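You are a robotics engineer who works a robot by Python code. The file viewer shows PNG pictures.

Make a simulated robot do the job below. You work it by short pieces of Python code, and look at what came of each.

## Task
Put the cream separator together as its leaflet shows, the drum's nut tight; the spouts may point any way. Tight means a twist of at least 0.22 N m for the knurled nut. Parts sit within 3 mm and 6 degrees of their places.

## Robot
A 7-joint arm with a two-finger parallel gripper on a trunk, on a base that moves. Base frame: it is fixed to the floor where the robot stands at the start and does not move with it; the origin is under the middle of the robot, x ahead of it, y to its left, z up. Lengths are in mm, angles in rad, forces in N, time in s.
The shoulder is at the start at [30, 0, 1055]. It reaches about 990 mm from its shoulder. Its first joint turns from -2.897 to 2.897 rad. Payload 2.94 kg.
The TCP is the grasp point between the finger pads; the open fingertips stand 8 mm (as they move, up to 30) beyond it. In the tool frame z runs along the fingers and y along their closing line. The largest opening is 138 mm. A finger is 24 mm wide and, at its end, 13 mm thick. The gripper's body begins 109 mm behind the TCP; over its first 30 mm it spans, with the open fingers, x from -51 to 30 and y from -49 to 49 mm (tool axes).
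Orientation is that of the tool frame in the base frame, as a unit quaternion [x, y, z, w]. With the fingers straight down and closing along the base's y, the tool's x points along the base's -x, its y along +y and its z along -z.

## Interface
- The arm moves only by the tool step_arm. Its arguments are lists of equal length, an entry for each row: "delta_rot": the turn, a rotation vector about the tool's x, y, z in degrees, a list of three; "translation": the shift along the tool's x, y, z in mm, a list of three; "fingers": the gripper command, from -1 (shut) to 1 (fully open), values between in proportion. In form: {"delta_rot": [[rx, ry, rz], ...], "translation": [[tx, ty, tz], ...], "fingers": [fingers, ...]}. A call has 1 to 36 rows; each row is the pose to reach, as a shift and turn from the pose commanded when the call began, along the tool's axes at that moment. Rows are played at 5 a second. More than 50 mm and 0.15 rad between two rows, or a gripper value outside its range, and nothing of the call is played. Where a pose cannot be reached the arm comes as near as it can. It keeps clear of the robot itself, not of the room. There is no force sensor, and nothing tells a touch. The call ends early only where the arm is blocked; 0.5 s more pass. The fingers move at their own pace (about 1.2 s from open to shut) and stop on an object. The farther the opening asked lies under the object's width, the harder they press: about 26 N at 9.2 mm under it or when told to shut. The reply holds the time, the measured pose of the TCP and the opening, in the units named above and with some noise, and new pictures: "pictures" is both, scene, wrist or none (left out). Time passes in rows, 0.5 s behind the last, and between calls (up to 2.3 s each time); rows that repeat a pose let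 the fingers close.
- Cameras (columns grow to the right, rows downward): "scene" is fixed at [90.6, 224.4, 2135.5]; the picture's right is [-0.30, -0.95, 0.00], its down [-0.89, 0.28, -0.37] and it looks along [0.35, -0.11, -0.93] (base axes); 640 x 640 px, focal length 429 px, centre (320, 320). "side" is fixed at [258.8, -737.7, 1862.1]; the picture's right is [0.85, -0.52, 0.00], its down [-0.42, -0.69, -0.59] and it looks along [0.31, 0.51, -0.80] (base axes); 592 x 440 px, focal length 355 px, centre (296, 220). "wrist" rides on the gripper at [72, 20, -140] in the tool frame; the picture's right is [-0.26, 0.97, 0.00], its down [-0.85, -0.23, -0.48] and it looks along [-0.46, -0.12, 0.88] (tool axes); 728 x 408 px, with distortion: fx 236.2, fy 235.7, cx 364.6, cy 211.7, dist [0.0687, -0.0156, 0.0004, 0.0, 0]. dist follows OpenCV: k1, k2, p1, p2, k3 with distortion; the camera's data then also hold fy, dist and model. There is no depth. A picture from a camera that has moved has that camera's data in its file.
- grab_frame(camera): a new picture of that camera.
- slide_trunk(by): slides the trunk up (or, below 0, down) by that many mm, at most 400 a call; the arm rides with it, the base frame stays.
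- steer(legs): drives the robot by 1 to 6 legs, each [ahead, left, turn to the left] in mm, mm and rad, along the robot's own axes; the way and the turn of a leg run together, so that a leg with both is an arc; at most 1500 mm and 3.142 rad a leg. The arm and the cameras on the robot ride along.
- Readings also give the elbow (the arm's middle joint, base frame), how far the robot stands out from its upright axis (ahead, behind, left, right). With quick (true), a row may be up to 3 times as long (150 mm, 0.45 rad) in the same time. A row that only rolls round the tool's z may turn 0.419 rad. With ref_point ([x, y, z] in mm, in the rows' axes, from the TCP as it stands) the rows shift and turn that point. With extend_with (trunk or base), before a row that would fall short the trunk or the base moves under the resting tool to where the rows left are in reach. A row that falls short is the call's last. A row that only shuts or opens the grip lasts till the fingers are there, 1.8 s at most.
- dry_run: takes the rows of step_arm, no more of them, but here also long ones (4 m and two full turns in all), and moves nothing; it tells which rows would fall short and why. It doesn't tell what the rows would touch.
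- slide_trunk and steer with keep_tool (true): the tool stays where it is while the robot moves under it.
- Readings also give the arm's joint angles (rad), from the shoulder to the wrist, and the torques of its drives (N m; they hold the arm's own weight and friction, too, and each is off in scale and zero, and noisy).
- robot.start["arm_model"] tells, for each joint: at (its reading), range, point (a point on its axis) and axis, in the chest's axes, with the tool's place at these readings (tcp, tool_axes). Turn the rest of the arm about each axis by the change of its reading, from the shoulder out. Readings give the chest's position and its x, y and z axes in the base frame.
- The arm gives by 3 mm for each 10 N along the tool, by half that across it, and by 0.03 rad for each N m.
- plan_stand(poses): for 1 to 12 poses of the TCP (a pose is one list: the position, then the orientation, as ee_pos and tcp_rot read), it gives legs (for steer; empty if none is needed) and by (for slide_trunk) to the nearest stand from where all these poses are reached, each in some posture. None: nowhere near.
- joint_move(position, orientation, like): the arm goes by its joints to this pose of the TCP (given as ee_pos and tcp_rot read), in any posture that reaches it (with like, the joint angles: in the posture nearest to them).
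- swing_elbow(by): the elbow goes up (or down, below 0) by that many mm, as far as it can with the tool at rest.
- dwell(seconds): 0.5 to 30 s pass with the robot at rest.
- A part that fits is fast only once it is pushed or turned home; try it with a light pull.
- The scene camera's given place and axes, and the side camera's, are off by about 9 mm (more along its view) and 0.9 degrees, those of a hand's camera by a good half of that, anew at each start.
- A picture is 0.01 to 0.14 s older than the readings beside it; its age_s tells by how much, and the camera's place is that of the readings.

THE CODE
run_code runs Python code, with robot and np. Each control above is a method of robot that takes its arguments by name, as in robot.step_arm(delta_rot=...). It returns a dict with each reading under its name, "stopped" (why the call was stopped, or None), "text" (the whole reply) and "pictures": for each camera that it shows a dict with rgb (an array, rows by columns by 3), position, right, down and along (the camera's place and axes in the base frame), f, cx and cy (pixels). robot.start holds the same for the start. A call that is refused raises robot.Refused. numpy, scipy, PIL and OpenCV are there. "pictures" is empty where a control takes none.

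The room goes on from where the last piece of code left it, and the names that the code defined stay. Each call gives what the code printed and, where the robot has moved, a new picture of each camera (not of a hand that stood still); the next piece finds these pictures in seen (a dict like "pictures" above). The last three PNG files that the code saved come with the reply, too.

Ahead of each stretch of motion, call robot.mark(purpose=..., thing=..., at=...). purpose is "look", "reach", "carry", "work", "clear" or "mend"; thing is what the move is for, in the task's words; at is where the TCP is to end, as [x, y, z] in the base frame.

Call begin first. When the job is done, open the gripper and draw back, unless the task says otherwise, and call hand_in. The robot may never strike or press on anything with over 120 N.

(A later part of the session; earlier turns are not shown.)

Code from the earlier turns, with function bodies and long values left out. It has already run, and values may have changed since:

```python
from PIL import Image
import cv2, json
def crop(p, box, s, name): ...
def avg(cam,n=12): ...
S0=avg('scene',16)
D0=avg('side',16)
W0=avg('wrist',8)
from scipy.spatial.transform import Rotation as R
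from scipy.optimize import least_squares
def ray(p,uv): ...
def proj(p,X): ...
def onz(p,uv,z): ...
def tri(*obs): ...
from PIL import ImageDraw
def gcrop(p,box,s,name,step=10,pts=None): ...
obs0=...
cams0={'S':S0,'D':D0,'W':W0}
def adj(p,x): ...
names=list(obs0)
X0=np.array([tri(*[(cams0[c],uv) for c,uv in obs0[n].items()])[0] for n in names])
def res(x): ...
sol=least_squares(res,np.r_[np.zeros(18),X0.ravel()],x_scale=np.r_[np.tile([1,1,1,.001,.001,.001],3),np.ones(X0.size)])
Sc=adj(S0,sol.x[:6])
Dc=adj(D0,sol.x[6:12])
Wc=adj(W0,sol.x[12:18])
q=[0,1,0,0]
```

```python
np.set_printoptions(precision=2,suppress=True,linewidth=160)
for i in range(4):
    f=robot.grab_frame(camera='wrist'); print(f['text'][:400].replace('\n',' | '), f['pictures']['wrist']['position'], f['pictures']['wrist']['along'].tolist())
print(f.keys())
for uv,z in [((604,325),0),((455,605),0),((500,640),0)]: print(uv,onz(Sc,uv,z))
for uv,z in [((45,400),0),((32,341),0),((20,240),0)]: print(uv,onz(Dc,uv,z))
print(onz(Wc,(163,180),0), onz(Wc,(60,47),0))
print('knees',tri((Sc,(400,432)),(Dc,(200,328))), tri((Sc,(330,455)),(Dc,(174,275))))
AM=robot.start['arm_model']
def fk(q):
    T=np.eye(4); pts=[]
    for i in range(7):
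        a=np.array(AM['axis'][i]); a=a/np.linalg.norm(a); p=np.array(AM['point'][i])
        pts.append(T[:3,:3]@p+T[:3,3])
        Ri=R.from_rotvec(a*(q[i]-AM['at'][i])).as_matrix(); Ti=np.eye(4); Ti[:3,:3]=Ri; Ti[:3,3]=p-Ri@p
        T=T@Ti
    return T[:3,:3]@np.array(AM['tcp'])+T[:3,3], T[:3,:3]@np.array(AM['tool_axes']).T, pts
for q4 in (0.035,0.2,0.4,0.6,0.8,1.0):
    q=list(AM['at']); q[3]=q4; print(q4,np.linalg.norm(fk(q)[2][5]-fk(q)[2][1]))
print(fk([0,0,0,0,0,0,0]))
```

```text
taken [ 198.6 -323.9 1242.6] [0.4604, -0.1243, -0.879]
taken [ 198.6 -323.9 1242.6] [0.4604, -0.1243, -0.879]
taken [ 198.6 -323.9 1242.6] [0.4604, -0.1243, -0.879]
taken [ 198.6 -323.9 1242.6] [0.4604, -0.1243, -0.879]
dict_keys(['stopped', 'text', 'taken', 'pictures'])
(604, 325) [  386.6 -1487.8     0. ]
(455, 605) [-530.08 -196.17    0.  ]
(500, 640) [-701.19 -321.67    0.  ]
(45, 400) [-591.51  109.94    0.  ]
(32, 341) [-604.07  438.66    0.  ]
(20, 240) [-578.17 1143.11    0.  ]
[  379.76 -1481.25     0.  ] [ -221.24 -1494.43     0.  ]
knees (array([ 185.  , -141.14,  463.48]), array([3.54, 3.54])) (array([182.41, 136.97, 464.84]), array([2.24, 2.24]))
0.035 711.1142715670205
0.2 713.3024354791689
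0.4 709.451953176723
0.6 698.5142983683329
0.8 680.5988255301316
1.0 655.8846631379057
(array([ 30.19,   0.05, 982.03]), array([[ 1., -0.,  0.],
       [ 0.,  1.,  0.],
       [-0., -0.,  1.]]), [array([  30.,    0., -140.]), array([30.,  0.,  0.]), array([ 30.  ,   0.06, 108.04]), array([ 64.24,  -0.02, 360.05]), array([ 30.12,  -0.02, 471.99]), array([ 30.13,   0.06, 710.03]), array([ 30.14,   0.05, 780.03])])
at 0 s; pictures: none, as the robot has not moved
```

```python
from scipy.spatial.transform import Slerp
RD=R.from_quat([0,1,0,0])
def rot(yaw=0,lean=0):
    # yaw about base z (deg); lean: fingers tip towards the tool's far side (away from the camera)
    return R.from_euler('z',yaw,degrees=True)*R.from_euler('y',-lean,degrees=True)*RD
def tip(w): return 30-100*(1-np.sqrt(1-((w/2-5.5)/100)**2))
def fcmd(w): return float(np.clip(w/69-1,-1,1))
class St: pass
st=St(); st.r=robot.start; st.p=np.array(robot.start['ee_pos']); st.R=R.from_quat(robot.start['tcp_rot']); st.w=138.
LOG=[]; V={}
def meas(r=None):
    r=r or st.r; return np.array(r['ee_pos']), R.from_quat(r['tcp_rot'])
def report(r):
    p,Rm=meas(r)
    print('t',r['time_s'],'stop',r['stopped'],'pos',p,'dev',p-st.p,'rotdev(deg,base)',np.degrees((Rm*st.R.inv()).as_rotvec()),'grip',r['grip_width'])
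    print('   q',r['joint angles'],'tau',r['joint torques'],'base',r['robot x, y, heading'],'chest',r['chest position'],'out',r['stands out'])
def plan(wps,v=45,w=0.13,blend=40,ease=2):
    # wps: list of (pos, Rot or None, width or None); returns list of (pos,Rot,width)
    Ps=[st.p]; Rs=[st.R]; Ws=[st.w]
    for p,Rr,ww in wps:
        Ps.append(np.array(p,float) if p is not None else Ps[-1]); Rs.append(Rr if Rr is not None else Rs[-1]); Ws.append(ww if ww is not None else Ws[-1])
    n=len(Ps)-1; L=[np.linalg.norm(Ps[i+1]-Ps[i]) for i in range(n)]
    sl=Slerp(np.arange(n+1),R.concatenate(Rs))
    ts=np.linspace(0,n,n*400+1); Pa=np.array(Ps)
    pos=np.c_[[np.interp(ts,np.arange(n+1),Pa[:,k]) for k in range(3)]].T
    for i in range(1,n):
        b=min(blend,L[i-1]*.5,L[i]*.5)
        if b<1e-3: continue
        a0=i-b/L[i-1]; a1=i+b/L[i]; A=Pa[i]+(Pa[i-1]-Pa[i])*b/L[i-1]; B=Pa[i]+(Pa[i+1]-Pa[i])*b/L[i]
        m=(ts>=a0)&(ts<=a1); s=np.interp(ts[m],[a0,i,a1],[0,.5,1])[:,None]
        pos[m]=(1-s)**2*A+2*s*(1-s)*Pa[i]+s*s*B
    rs=sl(ts); dp=np.linalg.norm(np.diff(pos,axis=0),axis=1); dr=(rs[1:]*rs[:-1].inv()).magnitude()
    vv=np.array(v if np.ndim(v) else [v]*n,float)[np.minimum(ts[:-1].astype(int),n-1)]
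    c=np.r_[0,np.cumsum(np.maximum(dp/vv,dr/w)+1e-9)]
    N=max(2,int(np.ceil(c[-1]+ease)))
    prof=np.minimum(1,np.minimum(np.arange(1,N+1),np.arange(N,0,-1))/(ease+1.)); 
    while prof.sum()<c[-1]:
        N+=1; prof=np.minimum(1,np.minimum(np.arange(1,N+1),np.arange(N,0,-1))/(ease+1.))
    s=np.cumsum(prof)/prof.sum()*c[-1]; t=np.clip(np.interp(s,c,ts),0,n)
    return [(np.array([np.interp(x,ts,pos[:,k]) for k in range(3)]),sl(x),float(np.interp(x,np.arange(n+1),Ws))) for x in t]
def torows(path):
    Ri=st.R.inv()
    return dict(delta_rot=[np.degrees((Ri*Rr).as_rotvec()).tolist() for p,Rr,w in path],translation=[Ri.apply(p-st.p).tolist() for p,Rr,w in path],fingers=[fcmd(w) for p,Rr,w in path])
def play(path,**kw):
    for i in range(0,len(path),36):
        seg=path[i:i+36]
        r=robot.step_arm(**torows(seg),**kw); st.r=r; LOG.append(r)
        st.p,st.R,st.w=seg[-1]
        report(r)
        if r['stopped']:
            print(r['text']); st.p,st.R=meas(r); break
    return r
def go(wps,**kw): return play(plan(wps,**kw))
def dry(wps,**kw):
    r=robot.dry_run(**torows(plan(wps,**kw)[:36])); print(r['text']); return r
def grip(w,n=1): return play([(st.p,st.R,w)]*n)
def drive(x,y,h=0):
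    bx,by,bh=st.r['robot x, y, heading']; d=R.from_euler('z',-bh).apply([x-bx,y-by,0])
    r=robot.steer(legs=[[float(d[0]),float(d[1]),float(h-bh) if abs(h-bh)>0.01 else 0.]]); st.r=r; LOG.append(r); st.p,st.R=meas(r); report(r)
    if r['stopped']: print(r['text'])
    return r
def trunk(by,**kw):
    r=robot.slide_trunk(by=by,**kw); st.r=r; LOG.append(r); st.p,st.R=meas(r); report(r); return r
def snap(name,n=4):
    p=avg('wrist',n); del p['stack']; p['tcp'],p['Rt']=meas(); p['cmd']=(st.p.copy(),st.R); p['w']=st.r['grip_width']; V[name]=p; return p
W0['tcp'],W0['Rt']=meas(robot.start); W0['w']=137.8; V['start']=W0
robot.mark(purpose='reach',thing='rubber ring of the cream separator',at=[466,775,790])
drive(60,350)
print(st.r['text'])
snap('d1')
crop(V['d1'],(0,0,728,408),2,'a.png')
```

```text
t 3.7 stop None pos [ 327.4    9.2 1100.7] dev [0. 0. 0.] rotdev(deg,base) [0. 0. 0.] grip 137.8
   q [0.817, 0.099, -0.161, 1.676, 0.016, 1.368, -0.981] tau [0.16, -10.41, -0.28, -8.61, 0.16, 0.09, -0.06] base [56.6, 352.7, -0.0] chest [57.6, 353.9, 1055.2] out [320.0, 283.0, 283.0, 438.0]
time_s: 3.7
ee_pos: [327.4, 9.2, 1100.7]
tcp_rot: [-0.002, 1.0, 0.0, 0.0]
grip_width: 137.8
joint angles: [0.817, 0.099, -0.161, 1.676, 0.016, 1.368, -0.981]
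joint torques: [0.16, -10.41, -0.28, -8.61, 0.16, 0.09, -0.06]
elbow: [130.6, 299.5, 1409.5]
trunk travel left (down, up): [-275.0, 179.0]
robot x, y, heading: [56.6, 352.7, -0.0]
stands out: [320.0, 283.0, 283.0, 438.0]
chest position: [57.6, 353.9, 1055.2]
chest axes: [[1.0, 0.0015, 0.0], [-0.0015, 1.0, 0.0002], [0.0, -0.0002, 1.0]]
at 4 s; pictures: scene, wrist, side, a.png
```

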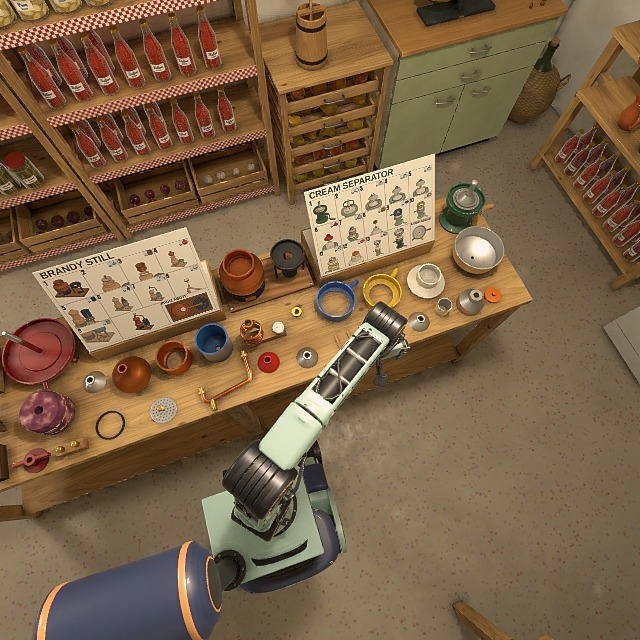

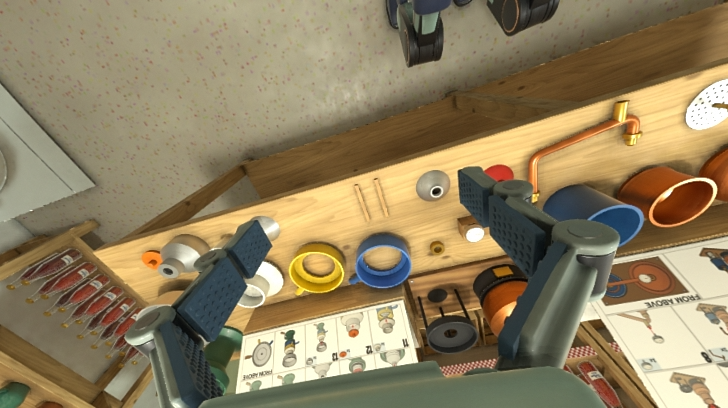

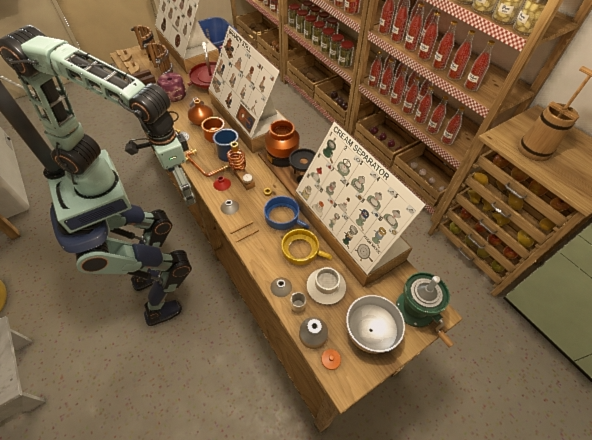

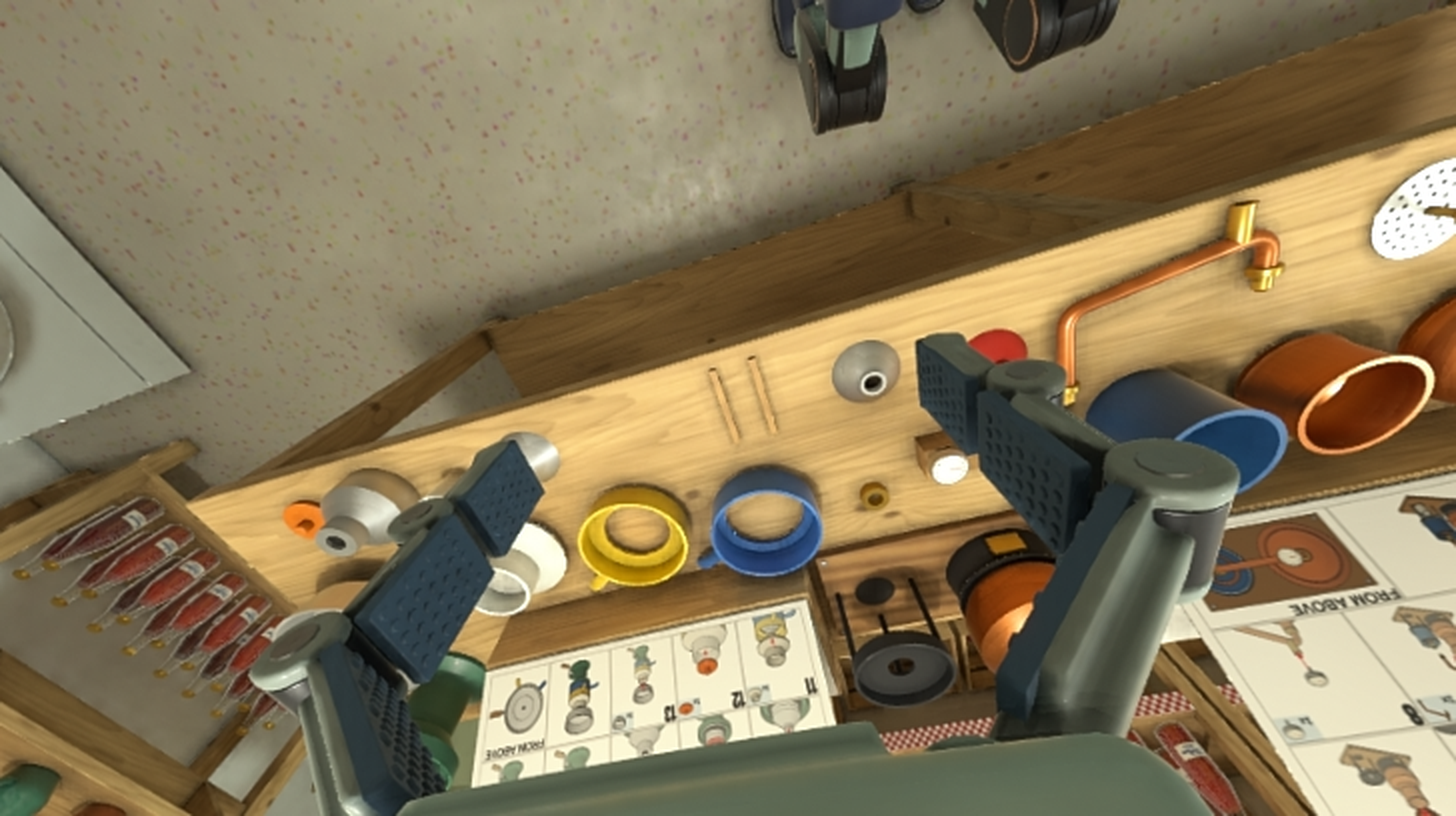

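```python
robot.mark(purpose='reach',thing='rubber ring of the cream separator',at=[466,775,785])
go([((440,400,1060),rot(15),130),((455,755,920),rot(35),125)],blend=200)
snap('r1')
crop(V['r1'],(0,0,728,408),2,'a.png')
```

```text
t 9.2 stop None pos [457.2 755.3 920.5] dev [2.2 0.3 0.5] rotdev(deg,base) [-0.25  0.04 -0.34] grip 125.6
   q [-0.761, 0.583, 0.094, 1.513, -0.061, 1.052, 0.265] tau [0.67, -17.48, 0.67, -7.77, 0.13, 0.02, -0.03] base [56.6, 352.8, -0.0] chest [57.8, 354.2, 1055.2] out [455.0, 283.0, 476.0, 283.0]
at 9 s; pictures: scene, wrist, side, a.png
```

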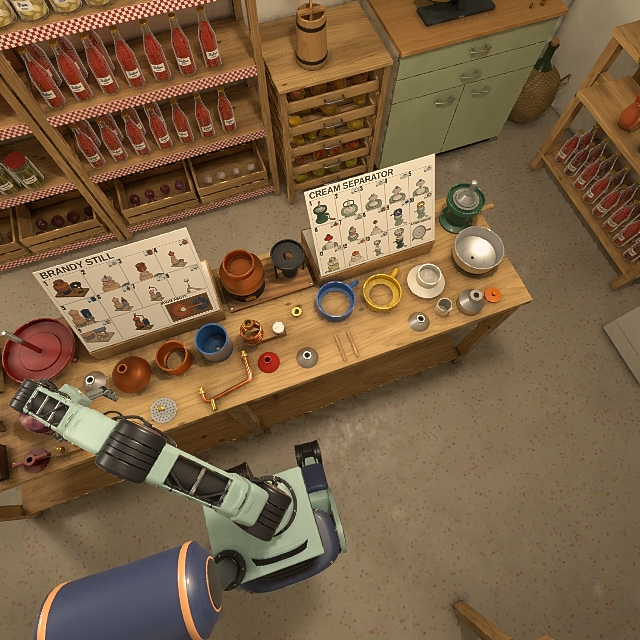

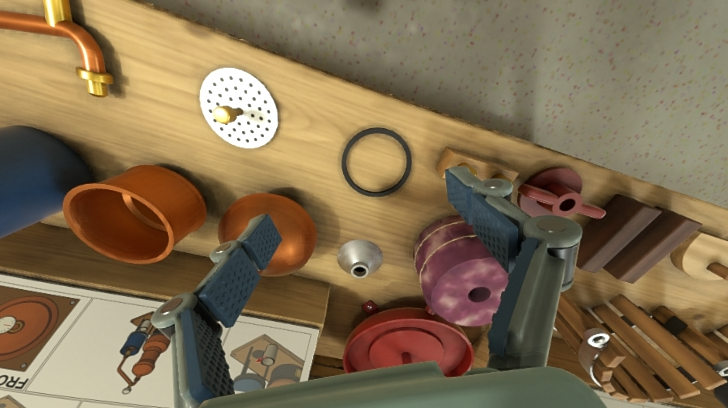

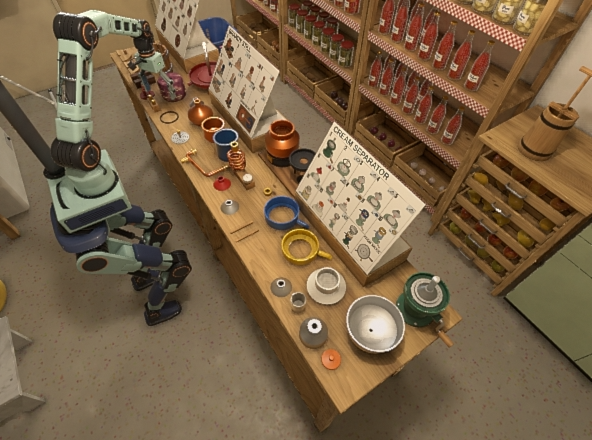

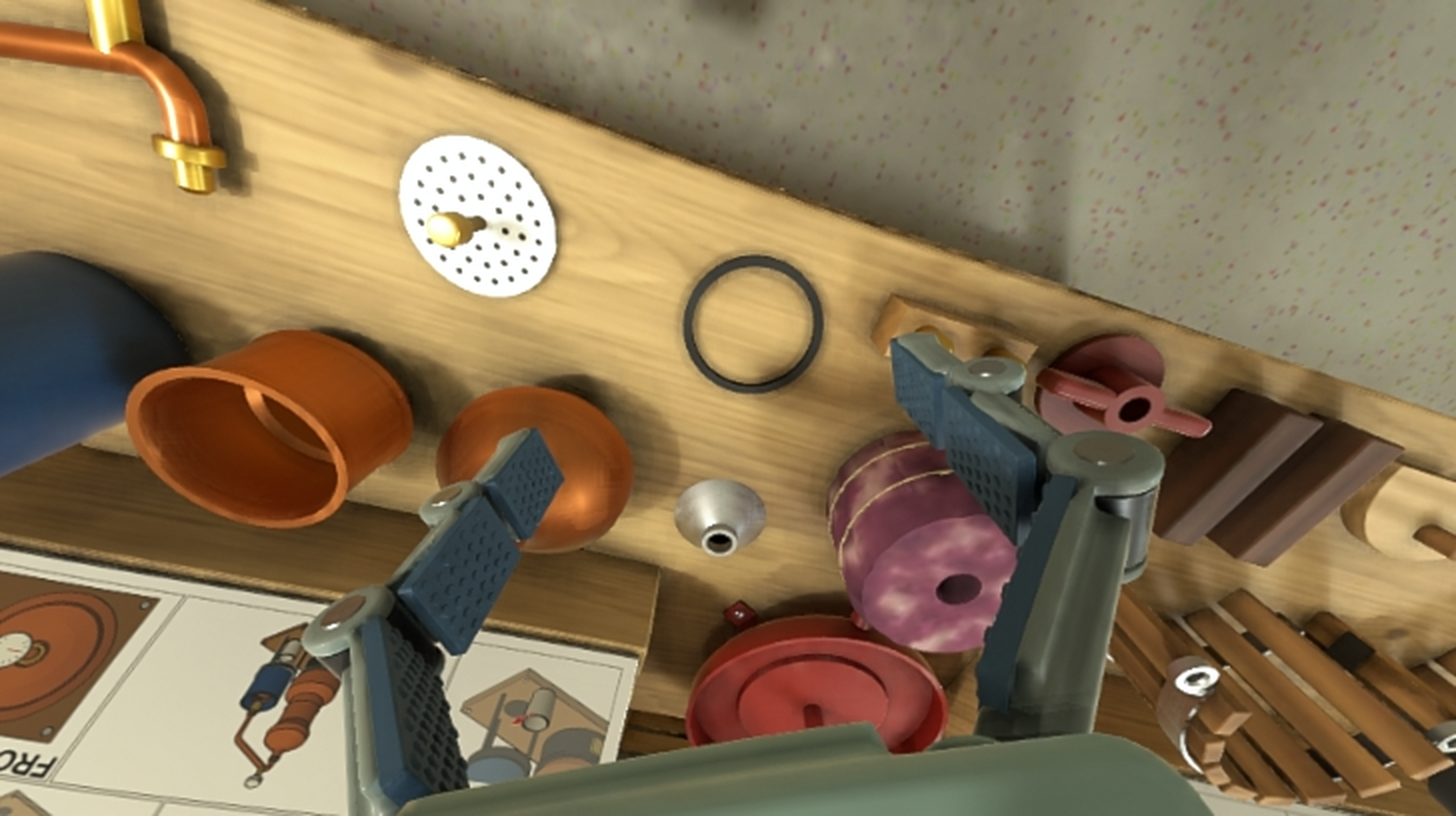

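```python
np.set_printoptions(precision=4,suppress=True,linewidth=160)
for k,p in V.items():
    C=np.c_[p['right'],p['down'],p['along']]
    print(k,p['Rt'].inv().apply(p['position']-p['tcp'])); print(p['Rt'].inv().as_matrix()@C)
gcrop(V['r1'],(180,50,430,290),4.5,'a.png')
gcrop(V['d1'],(280,150,520,310),5,'b.png')
gcrop(V['start'],(500,130,728,280),5,'c.png')
```

```text
start [  70.5597   20.2412 -142.4   ]
[[-0.2639 -0.8476 -0.4602]
 [ 0.9646 -0.2324 -0.1252]
 [-0.0008 -0.4769  0.879 ]]
d1 [  70.9242   19.0838 -140.5   ]
[[-0.2635 -0.8486 -0.4588]
 [ 0.9647 -0.2309 -0.1269]
 [ 0.0018 -0.476   0.8794]]
r1 [  70.5847   17.6573 -140.0395]
[[-0.2607 -0.8497 -0.4584]
 [ 0.9655 -0.2292 -0.1244]
 [ 0.0007 -0.4749  0.88  ]]
at 9 s; pictures: a.png, b.png, c.png
```

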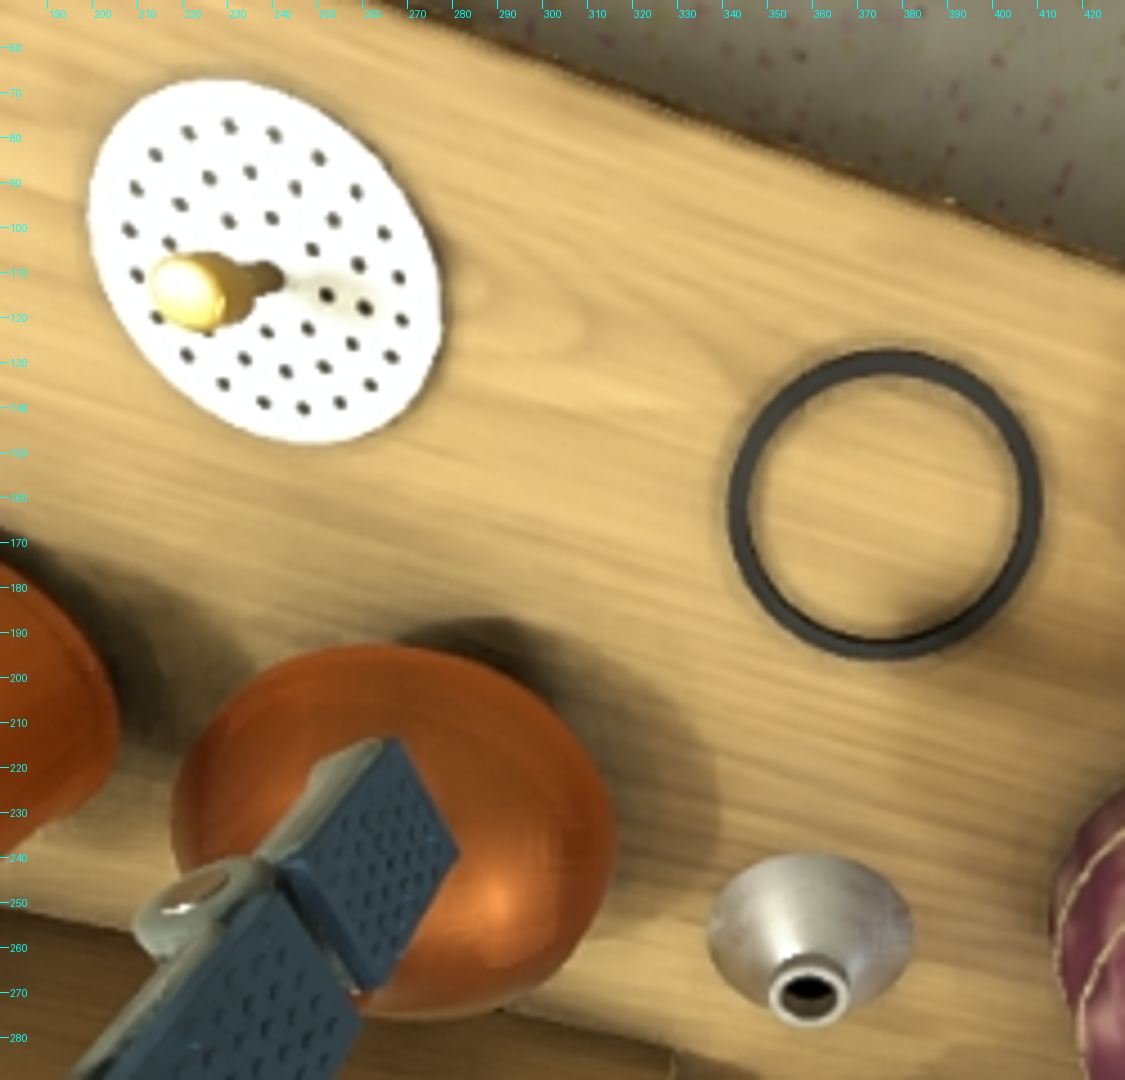

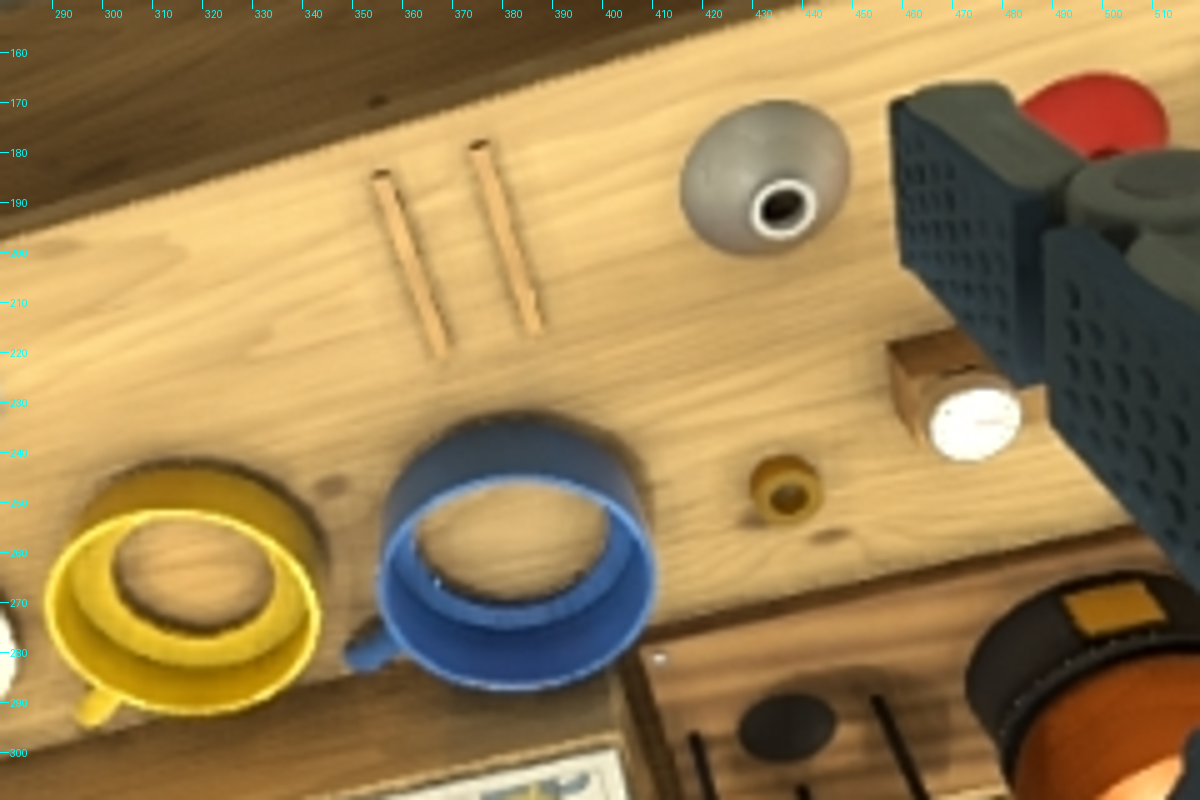

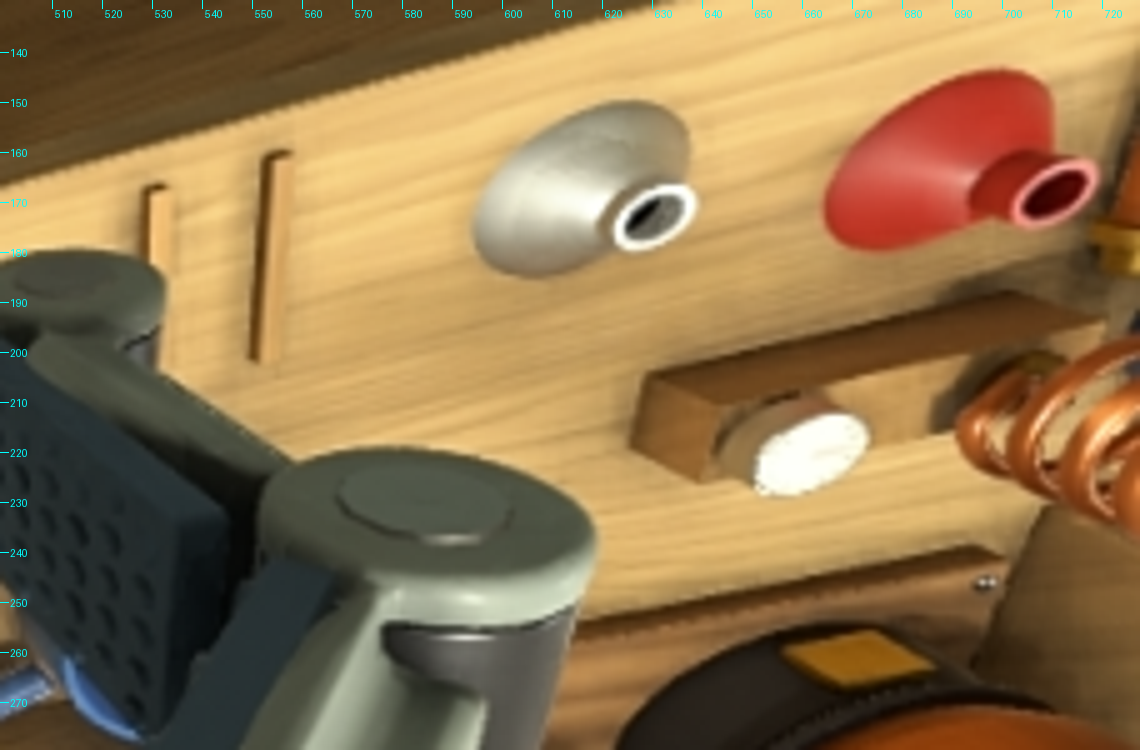

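```python
CN=np.mean([p['Rt'].inv().as_matrix()@np.c_[p['right'],p['down'],p['along']] for p in V.values()],0)
CN=R.from_matrix(CN).as_matrix(); TN=np.array([72.,20,-140])
print(CN)
def toolcam(x=np.zeros(6)):
    C=R.from_rotvec(x[3:6]).as_matrix()@CN
    return dict(position=TN+x[:3],right=C[:,0],down=C[:,1],along=C[:,2],f=W0['f'],fy=W0['fy'],cx=W0['cx'],cy=W0['cy'],dist=W0['dist'])
def tips(w): return np.array([[sx*12,sy*w/2,tip(w)] for sy in(-1,1) for sx in (1,-1)])
ims=[]
for k in ('start','r1'):
    pts=proj(toolcam(),tips(V[k]['w'])); print(k,pts)
    gcrop(V[k],(220,200,300,280),7,'t1.png',10,pts); gcrop(V[k],(435,155,515,235),7,'t2.png',10,pts)
    ims.append(np.hstack([np.array(Image.open('t1.png')),np.array(Image.open('t2.png'))]))
Image.fromarray(np.vstack(ims)).save('a.png')
import os; os.remove('t1.png'); os.remove('t2.png')
print(seen['wrist']['position'],V['r1']['position'],st.r['ee_pos'])
```

```text
[[-0.2627 -0.8486 -0.4591]
 [ 0.9649 -0.2308 -0.1255]
 [ 0.0005 -0.4759  0.8795]]
start [[265.3206 213.5799]
 [279.9875 240.4865]
 [464.5673 163.4621]
 [466.9239 196.8103]]
r1 [[275.6169 208.535 ]
 [289.3554 235.2157]
 [452.2077 163.8589]
 [455.312  196.1431]]
[ 389.2  730.3 1060.7] [ 389.2  730.3 1060.7] [457.2, 755.3, 920.5]
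at 9 s; pictures: a.png
```

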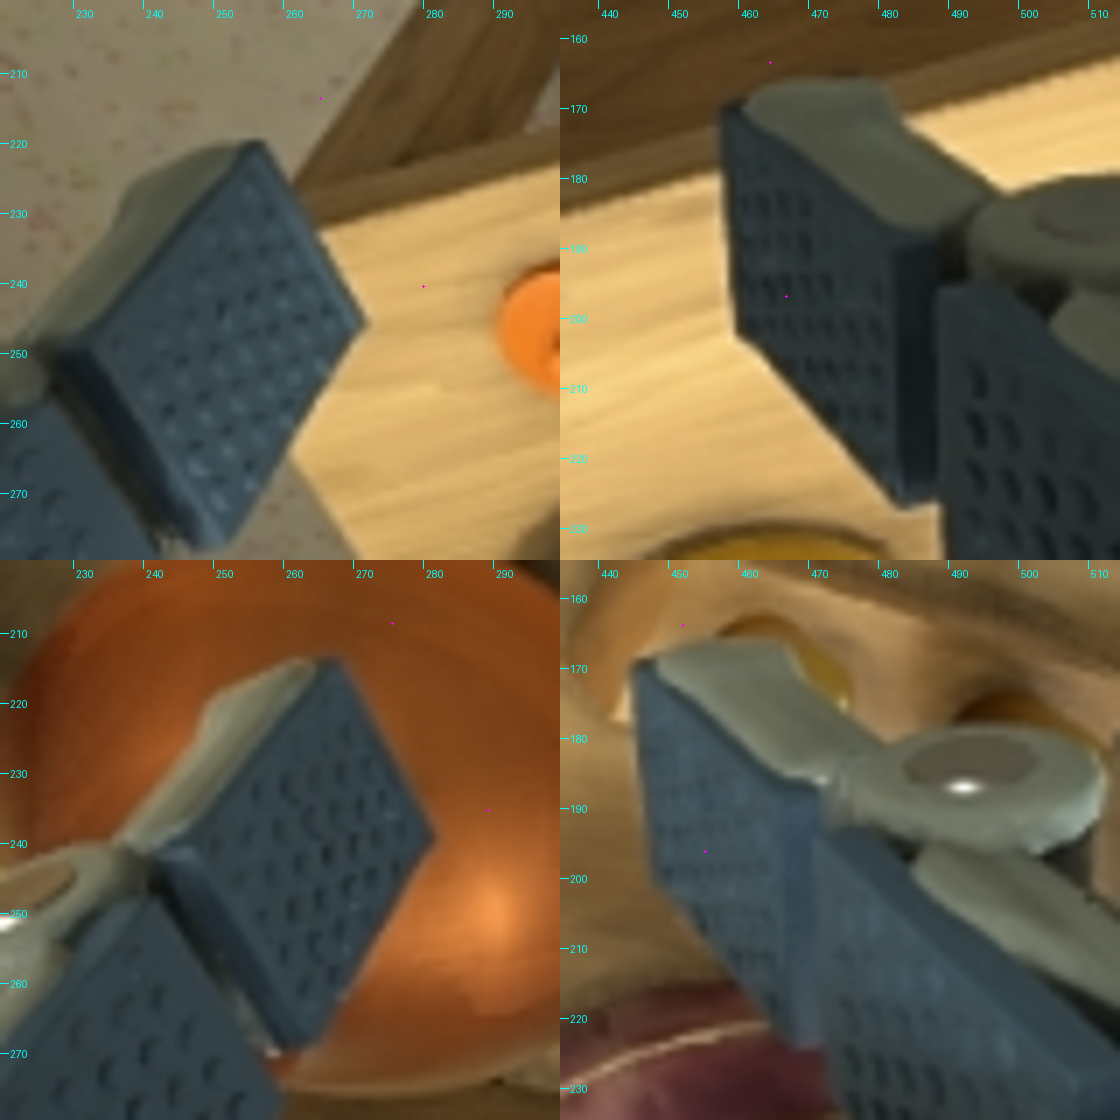

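```python
from scipy.ndimage import map_coordinates, gaussian_filter
np.set_printoptions(precision=2,suppress=True,linewidth=170)
V['S']=S0; V['D']=D0
def wcam(p,m,e=np.zeros(6)):
    C=np.c_[p['right'],p['down'],p['along']]; Rt=R.from_matrix(C@CN.T).as_matrix()
    t=0.5*(np.array(p['position'])-Rt@TN)+0.5*p['tcp']+e[:3]
    Rt=R.from_rotvec(e[3:6]).as_matrix()@Rt
    C2=Rt@R.from_rotvec(m[3:6]).as_matrix()@CN
    q=dict(p); q.update(position=t+Rt@(TN+m[:3]),right=C2[:,0],down=C2[:,1],along=C2[:,2],T=t,RT=Rt); return q
def rays(p,uv):
    uv=np.atleast_2d(np.array(uv,float))
    if 'dist' in p:
        xd=(uv[:,0]-p['cx'])/p['f']; yd=(uv[:,1]-p['cy'])/p['fy']; x=xd.copy(); y=yd.copy(); k1,k2,p1,p2,k3=p['dist']
        for i in range(15):
            r2=x*x+y*y; g=1+k1*r2+k2*r2*r2
            x,y=(xd-2*p1*x*y)/g,(yd-p1*(r2+2*y*y))/g
    else: x=(uv[:,0]-p['cx'])/p['f']; y=(uv[:,1]-p['cy'])/p['f']
    return np.outer(x,p['right'])+np.outer(y,p['down'])+np.array(p['along'])
def onzs(p,uv,z):
    d=rays(p,uv); o=np.array(p['position']); return o+d*((z-o[2])/d[:,2])[:,None]
def circ(c,th=None):
    th=np.radians(np.arange(0,360,6) if th is None else np.asarray(th,float))
    return np.c_[c[0]+c[3]*np.cos(th),c[1]+c[3]*np.sin(th),np.full(len(th),c[2])]
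def cres(p,uv,c):
    X=onzs(p,uv,c[2]); a=np.degrees(np.arctan2(X[:,1]-c[1],X[:,0]-c[0]))
    q=proj(p,circ(c,a)); t=proj(p,circ(c,a+0.5))-q; t/=np.linalg.norm(t,axis=1)[:,None]
    return (uv-q)[:,0]*t[:,1]-(uv-q)[:,1]*t[:,0]
def edges(p,c,th=None,srch=2.5,mode=0,mn=6):
    # mode 0: any colour edge, +1: brighter outside, -1: darker outside, 2: bright ridge, -2: dark ridge
    th=np.arange(0,360,5.) if th is None else np.asarray(th,float)
    q=proj(p,circ(c,th)); t=proj(p,circ(c,th+.5))-q; t/=np.linalg.norm(t,axis=1)[:,None]; n=np.c_[t[:,1],-t[:,0]]
    o=proj(p,circ([c[0],c[1],c[2],c[3]+.5],th))-q; n*=np.sign((o*n).sum(1))[:,None]
    im=p['rgb'].astype(float); s=np.arange(-srch-1,srch+1.01,.1); out=[]
    for qi,ni,ti in zip(q,n,t):
        if not(2<qi[0]<im.shape[1]-3 and 2<qi[1]<im.shape[0]-3): continue
        pr=0
        for k in(-.7,0,.7):
            P_=qi+np.outer(s,ni)+k*ti
            pr=pr+np.c_[[map_coordinates(im[:,:,ch],[P_[:,1],P_[:,0]],order=1) for ch in range(3)]].T/3
        pr=gaussian_filter(pr,(4,0),mode='nearest'); g=np.gradient(pr,.1,axis=0)
        if mode==0: sc=np.linalg.norm(g,axis=1)/1.7
        elif abs(mode)==1: sc=g.mean(1)*mode
        else: sc=-np.gradient(g.mean(1),.1)*np.sign(mode)
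        i=10+np.argmax(sc[10:-10])
        if 10<i<len(s)-11 and sc[i]>mn: out.append(qi+s[i]*ni)
    return np.array(out).reshape(-1,2)
PT={n:{('start' if c=='W' else c):uv for c,uv in o.items()} for n,o in obs0.items() if n not in('yellow','blue','chamber')}
PT['discB']['d1']=(436.1,191.3); PT['discB']['start']=(630.4,172.9); PT['gauge']['d1']=(474.7,234.3); PT['gauge']['start']=(661.9,220.1); PT['nut']['d1']=(437.1,248.3)
PT['hood']['d1']=(168.2,270.2)
PT['screw']={'d1':(411.5,281.1),'start':(696.5,245.9),'S':(310.5,282.8)}
PT['st1']={'d1':(355.7,184.3),'start':(530.5,167.1)}; PT['st2']={'d1':(375.3,178.5),'start':(555.1,160.3)}
PT['knot1']={'d1':(345.5,246.9),'S':(361,308.5)}; PT['knot2']={'d1':(445.1,256.7),'S':(287.8,303.5),'D':(274,185.5)}
PT['ring']['r1']=(376.2,161.4); PT['discC']['r1']=(359.3,270.4); del PT['discC']['D']
PT['knob']={'r1':(221.3,114.4),'S':(159,407.5),'D':(177.7,130.2)}
FING=[(137.8,[(256.8,219.6),(272.2,245.6),(457.6,169.3),(459.7,202.2)]),(125.6,[(267.5,213.4),(281.7,239.3),(445.0,169.0),(447.8,200.6)])]
CI={}   # name -> dict(c=[x,y,z,r], obs={view:uv})
cal=dict(m=np.zeros(6),e={},X={},hw=12.,zt=760.)
ONT={'knot1':0,'knot2':0}
def cam(k): 
    e=cal['e'].get(k,np.zeros(6))
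    return adj(V[k],e) if k in('S','D') else wcam(V[k],cal['m'],e)
def bundle(verbose=True):
    vs=sorted({k for o in PT.values() for k in o}|{k for o in CI.values() for k in o['obs']}); pn=list(PT); cn=list(CI)
    for n in pn:
        if n not in cal['X']: cal['X'][n]=tri(*[(cam(k),uv) for k,uv in PT[n].items()])[0]
    x0=np.r_[cal['m'],cal['hw'],cal['zt'],np.ravel([cal['e'].get(k,np.zeros(6)) for k in vs]),np.ravel([cal['X'][n] for n in pn]),np.ravel([CI[n]['c'] for n in cn])]
    a=8+6*len(vs); b=a+3*len(pn)
    def f(x,det=False):
        m=x[:6]; r=[m[:3]/4,m[3:]/0.007,[(x[6]-12)/.5]]; cs={}; D={}
        for i,k in enumerate(vs):
            e=x[8+6*i:14+6*i]
            if k in('S','D'): cs[k]=adj(V[k],e); r+=[e[:3]/8,e[3:]/.011]
            else: cs[k]=wcam(V[k],m,e); r+=[e[:3]/.7,e[3:]/.0015]
        for w,uv in FING:
            T=tips(w); T[:,0]*=x[6]/12; d=(proj(toolcam(m),T)-uv).ravel()/.8; r.append(d); D['f%d'%w]=d*.8
        for i,n in enumerate(pn):
            X=x[a+3*i:a+3*i+3]
            for k,uv in PT[n].items(): d=proj(cs[k],X)[0]-uv; r.append(d/.4); D[n+k]=d
            if n in ONT: r.append([(X[2]-x[7]-ONT[n])/.2])
        for i,n in enumerate(cn):
            c=x[b+4*i:b+4*i+4]
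            for k,uv in CI[n]['obs'].items():
                d=cres(cs[k],uv,c); r.append(np.sign(d)*np.sqrt(np.log1p((d/.5)**2))*.5/.25*np.sqrt(6/max(len(uv),6))); D[n+k]=np.array([np.sqrt(np.mean(d**2))])
            if n in ONT: r.append([(c[2]-x[7]-ONT[n])/.4])
            if 'ax' in CI[n]: j=cn.index(CI[n]['ax']); r.append((c[:2]-x[b+4*j:b+4*j+2])/.1)
        return D if det else np.concatenate(r)
    s=least_squares(f,x0,x_scale='jac',max_nfev=25); x=s.x
    sd=np.sqrt(np.diag(np.linalg.pinv(s.jac.T@s.jac)))
    cal['m']=x[:6]; cal['hw']=x[6]; cal['zt']=x[7]
    for i,k in enumerate(vs): cal['e'][k]=x[8+6*i:14+6*i]
    for i,n in enumerate(pn): cal['X'][n]=x[a+3*i:a+3*i+3]
    for i,n in enumerate(cn): CI[n]['c']=x[b+4*i:b+4*i+4]; CI[n]['sd']=sd[b+4*i:b+4*i+4]
    print('cost',s.cost,'mount',x[:3],np.degrees(x[3:6]),'sd',sd[:3],np.degrees(sd[3:6]),'hw',x[6],'zt',x[7],sd[7])
    if verbose:
        for k in vs: print(' view',k,cal['e'][k][:3],np.degrees(cal['e'][k][3:]))
        for i,n in enumerate(pn): print(' ',n,cal['X'][n],sd[a+3*i:a+3*i+3])
    for n in cn: print(' ',n,CI[n]['c'],CI[n]['sd'])
    print({k:v.round(1).tolist() for k,v in f(x,True).items() if np.abs(v).max()>.7})
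bundle()
```

```text
cost 3053.1779451730536 mount [-14.8    4.29  -4.56] [-1.27  5.81  1.74] sd [0.76 0.56 0.55] [0.16 0.26 0.11] hw 11.440312621559851 zt 735.1824545635352 3.298802364805391
 view D [-16.64   6.49 -13.74] [-0.83  1.79 -1.32]
 view S [-165.45  -44.97  -94.74] [ 1.35 -5.5  -1.2 ]
 view d1 [3.53 2.69 0.42] [-0.34 -0.46 -0.17]
 view r1 [-2.61 -0.36 -0.82] [ 0.02  0.07 -0.16]
 view start [ 0.48 -2.04  1.24] [ 0.54  0.71 -0.27]
  spindle [ 766.12 -575.71  962.3 ] [3.38 2.07 3.74]
  bowlhole [ 607.76 -551.27  750.74] [3.03 2.07 4.1 ]
  hood [ 453.89 -463.44  815.33] [2.06 1.58 2.29]
  float [ 454.36 -552.83  756.29] [2.5  1.97 3.42]
  discA [ 449.93 -274.43  769.91] [2.2  1.33 3.18]
  cup [ 461.26 -360.98  796.27] [2.29 1.39 3.19]
  discB [458.05 123.16 782.37] [1.65 1.36 2.23]
  red [482.01 238.51 796.07] [1.73 1.78 2.41]
  nut [615.15 106.19 753.26] [2.36 1.53 3.2 ]
  ring [448.81 771.84 734.46] [1.43 1.12 3.72]
  discC [600.11 796.42 775.51] [3.71 1.58 5.29]
  gauge [574.88 181.71 789.67] [1.88 1.5  2.5 ]
  screw [513.35  40.29 960.22] [1.27 1.03 1.67]
  st1 [406.63 -29.92 754.2 ] [1.8  1.33 2.26]
  st2 [406.15  14.1  756.04] [1.77 1.37 2.3 ]
  knot1 [ 558.31 -108.19  735.18] [2.41 1.74 3.3 ]
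  knot2 [659.   124.05 735.19] [2.49 1.62 3.29]
  knob [443.12 595.08 786.18] [1.12 1.33 1.95]
{'f137': [1.4, 2.4, 0.2, 3.3, -3.0, -4.0, 0.1, -4.3], 'f125': [1.3, 3.6, 0.5, 4.3, -2.3, -2.3, 0.5, -2.5], 'spindleS': [-0.7, -1.4], 'spindleD': [-0.8, 1.0], 'bowlholeS': [0.5, 0.7], 'hoodS': [-0.4, -3.5], 'hoodstart': [0.4, -1.4], 'hoodd1': [-0.4, -1.0], 'floatS': [1.1, -0.7], 'floatstart': [1.0, -0.3], 'discAS': [-0.2, -1.8], 'discAstart': [0.1, -1.2], 'cupS': [-0.2, -2.5], 'cupstart': [0.0, -1.5], 'discBS': [-2.6, -3.7], 'discBD': [-0.0, -1.9], 'discBstart': [-0.6, -3.0], 'discBd1': [-1.7, 0.3], 'redS': [-0.7, -4.7], 'redD': [-0.1, -1.5], 'redstart': [-0.7, -3.0], 'nutS': [-1.0, 1.5], 'nutd1': [-0.8, 1.1], 'ringS': [-1.4, 0.4], 'ringD': [-0.6, 1.5], 'gaugeS': [-2.0, -2.5], 'gaugeD': [0.8, -0.5], 'gaugestart': [0.4, -2.5], 'gauged1': [-1.8, 0.5], 'screwd1': [5.3, -2.1], 'screwstart': [-0.8, 10.6], 'screwS': [9.6, 18.6], 'st1d1': [0.1, 1.1], 'st1start': [-0.1, -1.0], 'st2d1': [0.2, 1.1], 'st2start': [-0.2, -1.1], 'knot1S': [-0.8, 0.9], 'knot2d1': [-0.3, 1.5], 'knot2S': [-0.5, 2.3], 'knobr1': [0.6, -1.2], 'knobS': [-1.0, -4.0], 'knobD': [0.1, 0.9]}
at 9 s; pictures: none, as the robot has not moved
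```

```python
del PT['screw']['start']
cal=dict(m=np.zeros(6),e={},X={},hw=12.,zt=760.)
bundle()
```

```text
cost 12.645339765710876 mount [2.08 5.13 3.28] [-0.14 -0.38 -0.1 ] sd [0.79 0.61 0.59] [0.17 0.28 0.12] hw 11.84203106185878 zt 759.7422449572098 3.2123564622396246
 view D [ 1.39 -6.13  6.29] [-0.82 -0.04  0.41]
 view S [ 1.26 -9.16 -4.31] [-0.11  0.64 -0.31]
 view d1 [0.27 0.38 0.35] [ 0.03 -0.05  0.02]
 view r1 [-0.06 -0.13 -0.09] [ 0.    0.   -0.03]
 view start [-0.23 -0.13 -0.27] [-0.03  0.03  0.02]
  spindle [ 828.5  -565.25  972.43] [3.61 2.07 3.82]
  bowlhole [ 656.85 -550.76  771.49] [3.13 2.09 4.08]
  hood [ 497.7  -466.52  834.73] [2.23 1.62 2.39]
  float [ 502.34 -557.3   782.24] [2.64 1.98 3.3 ]
  discA [ 490.16 -275.02  786.09] [2.29 1.41 3.07]
  cup [ 504.17 -362.03  813.46] [2.41 1.44 3.03]
  discB [484.57 126.57 789.1 ] [1.67 1.49 2.36]
  red [507.65 253.16 795.2 ] [1.72 1.92 2.6 ]
  nut [647.37 114.02 772.03] [2.26 1.68 3.16]
  ring [462.05 777.4  759.46] [1.66 1.2  4.32]
  discC [617.03 808.42 789.46] [3.08 1.56 3.77]
  gauge [598.75 190.23 807.11] [1.84 1.63 2.66]
  screw [733.44  35.54 776.46] [3.52 1.77 4.74]
  st1 [436.48 -33.09 762.68] [1.88 1.42 2.3 ]
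  st2 [434.39  10.88 763.08] [1.85 1.45 2.35]
  knot1 [ 593.54 -104.31  759.74] [2.33 1.84 3.22]
  knot2 [688.89 132.6  759.74] [2.32 1.76 3.21]
  knob [459.21 610.59 800.34] [1.18 1.34 2.14]
{}
at 9 s; pictures: none, as the robot has not moved
```

```python
def overlay(k,cs,box,s,name,extra=None):
    p=cam(k) if isinstance(k,str) else k
    pts=[proj(p,circ(c,np.arange(0,360,4))) for c in cs]
    if extra is not None: pts.append(extra)
    gcrop(p,box,s,name,10 if box[2]-box[0]<300 else 20,np.vstack(pts) if pts else None)
def fitc(obs,c0,free=(0,1,3)):
    c0=np.array(c0,float); fr=list(free)
    def f(x):
        c=c0.copy(); c[fr]=x; return np.concatenate([cres(p,uv,c) for p,uv in obs])
    s=least_squares(f,c0[fr],loss='cauchy',f_scale=.4); c=c0.copy(); c[fr]=s.x; return c,np.sqrt(np.mean(s.fun**2))
def track(p,c0,th=None,mode=0,free=(0,1,3),srch=(3,1.5),mn=6):
    c=np.array(c0,float)
    for s in srch:
        uv=edges(p,c,th,s,mode,mn); c,e=fitc([(p,uv)],c,free)
    return c,uv,e
p=cam('r1')
for r_,md in((44,1),(38,-1)):
    c,uv,e=track(p,[462,777.4,761,r_],mode=md); print(c,len(uv),e)
print('block',onzs(p,[(437,172),(447,147)],758),onzs(p,[(465,165)],800))
print('helmet',onzs(p,[(267,193),(218,232),(316,235),(270,275)],790))
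print('edge',onzs(p,[(280,55),(425,108),(700,190)],758), onzs(cam('d1'),[(280,197),(420,155),(720,66),(94,250)],758),onzs(cam('start'),[(500,166),(620,129),(262,232)],758))
```

```text
[465.18 778.46 761.    45.14] 72 0.19110740375841098
[464.49 778.08 761.    38.3 ] 72 0.1968688938622342
block [[448.96 857.83 758.  ]
 [416.13 853.91 758.  ]] [[422.52 865.43 800.  ]]
helmet [[535.94 661.36 790.  ]
 [614.18 610.5  790.  ]
 [576.58 732.47 790.  ]
 [668.5  686.24 790.  ]]
edge [[ 391.86  643.65  758.  ]
 [ 385.44  808.04  758.  ]
 [ 362.03 1183.21  758.  ]] [[ 424.4  -204.43  758.  ]
 [ 410.87  110.37  758.  ]
 [ 395.65  602.5   758.  ]
 [ 442.67 -681.09  758.  ]] [[ 419.86  -88.61  758.  ]
 [ 405.24  118.66  758.  ]
 [ 439.86 -637.3   758.  ]]
at 9 s; pictures: none, as the robot has not moved
```

```python
go([((464,778,812),rot(50),108)],v=35)
snap('r2')
crop(V['r2'],(0,0,728,408),2,'a.png')
p=cam('r2')
for z in (756,759,762,765):
  for r_,md in((45,1),(38.3,-1)):
    c,uv,e=track(p,[464.8,778.3,z,r_],mode=md); print(c,len(uv),e)
```

```text
t 10.9 stop None pos [465.2 777.6 811.9] dev [ 1.2 -0.4 -0.1] rotdev(deg,base) [-0.06 -0.15 -0.2 ] grip 107.6
   q [-0.75, 0.791, 0.14, 1.492, -0.134, 0.866, 0.068] tau [0.29, -19.43, 0.7, -6.54, 0.09, -0.12, 0.02] base [56.6, 352.8, -0.0] chest [57.7, 354.2, 1055.2] out [471.0, 283.0, 479.0, 283.0]
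[469.9  765.28 756.    43.38] 7 0.9471114431333931
[467.5  769.04 756.    35.55] 12 0.6840906567390811
[464.58 780.37 759.    45.19] 5 0.4646221718506502
[465.72 779.74 759.    39.27] 6 0.3911657136641667
[465.02 780.94 762.    46.7 ] 3 3.655896664625006e-14
[464.68 779.17 762.    38.83] 5 0.5979228501422998
[485.24 776.89 765.    25.24] 3 2.887880756158265e-13
[464.35 777.04 765.    38.78] 6 0.8690403979521739
at 11 s; pictures: scene, wrist, side, a.png
```

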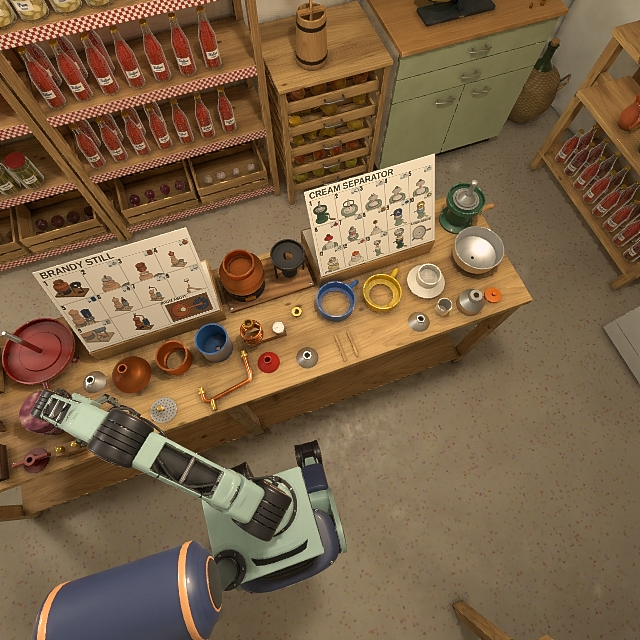

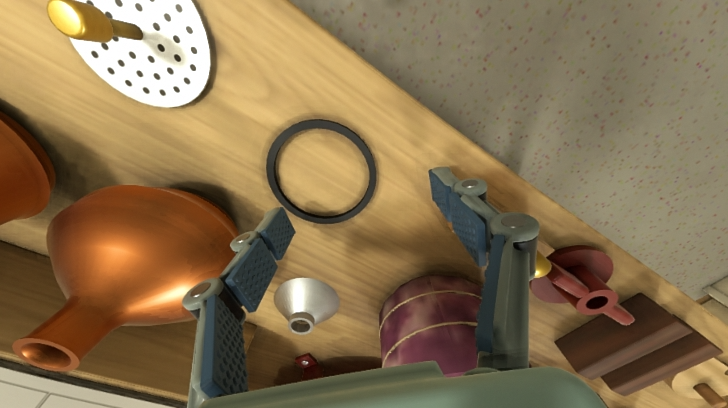

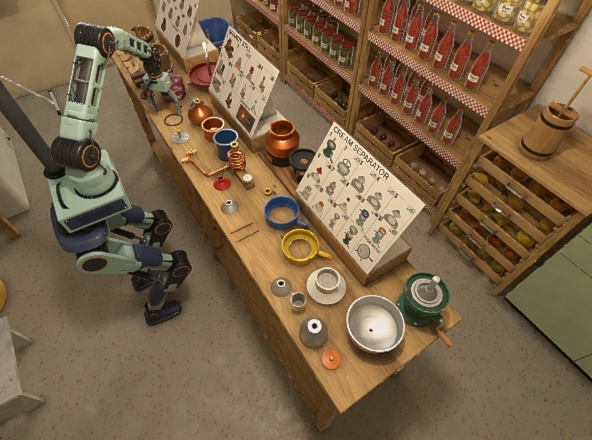

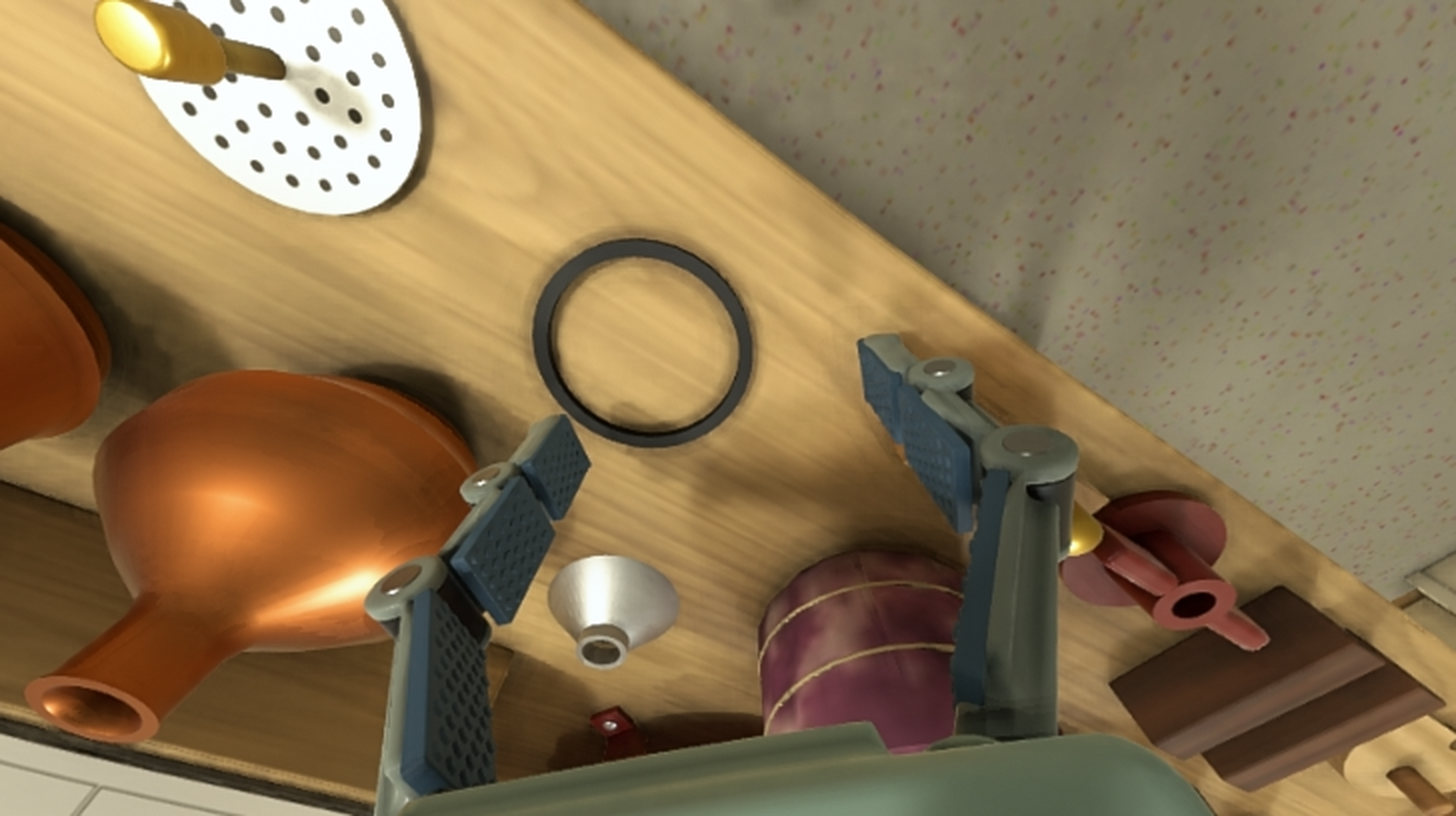

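```python
p=cam('r2')
print(proj(p,cal['X']['discC']),proj(p,cal['X']['knob']),proj(p,[464.8,778.3,760]))
print(onzs(p,[(321,171)],760))
D1=avg('side',6)
box=(135,85,215,150)
a=[Image.fromarray(q['rgb']).crop(box).resize((640,520),Image.BICUBIC) for q in (D0,D1)]
Image.fromarray(np.hstack([np.array(x) for x in a])).save('a.png')
```

```text
[[299.54 324.32]] [[68.16 16.73]] [[359.38 184.22]]
[[473.23 745.49 760.  ]]
at 11 s; pictures: a.png
```

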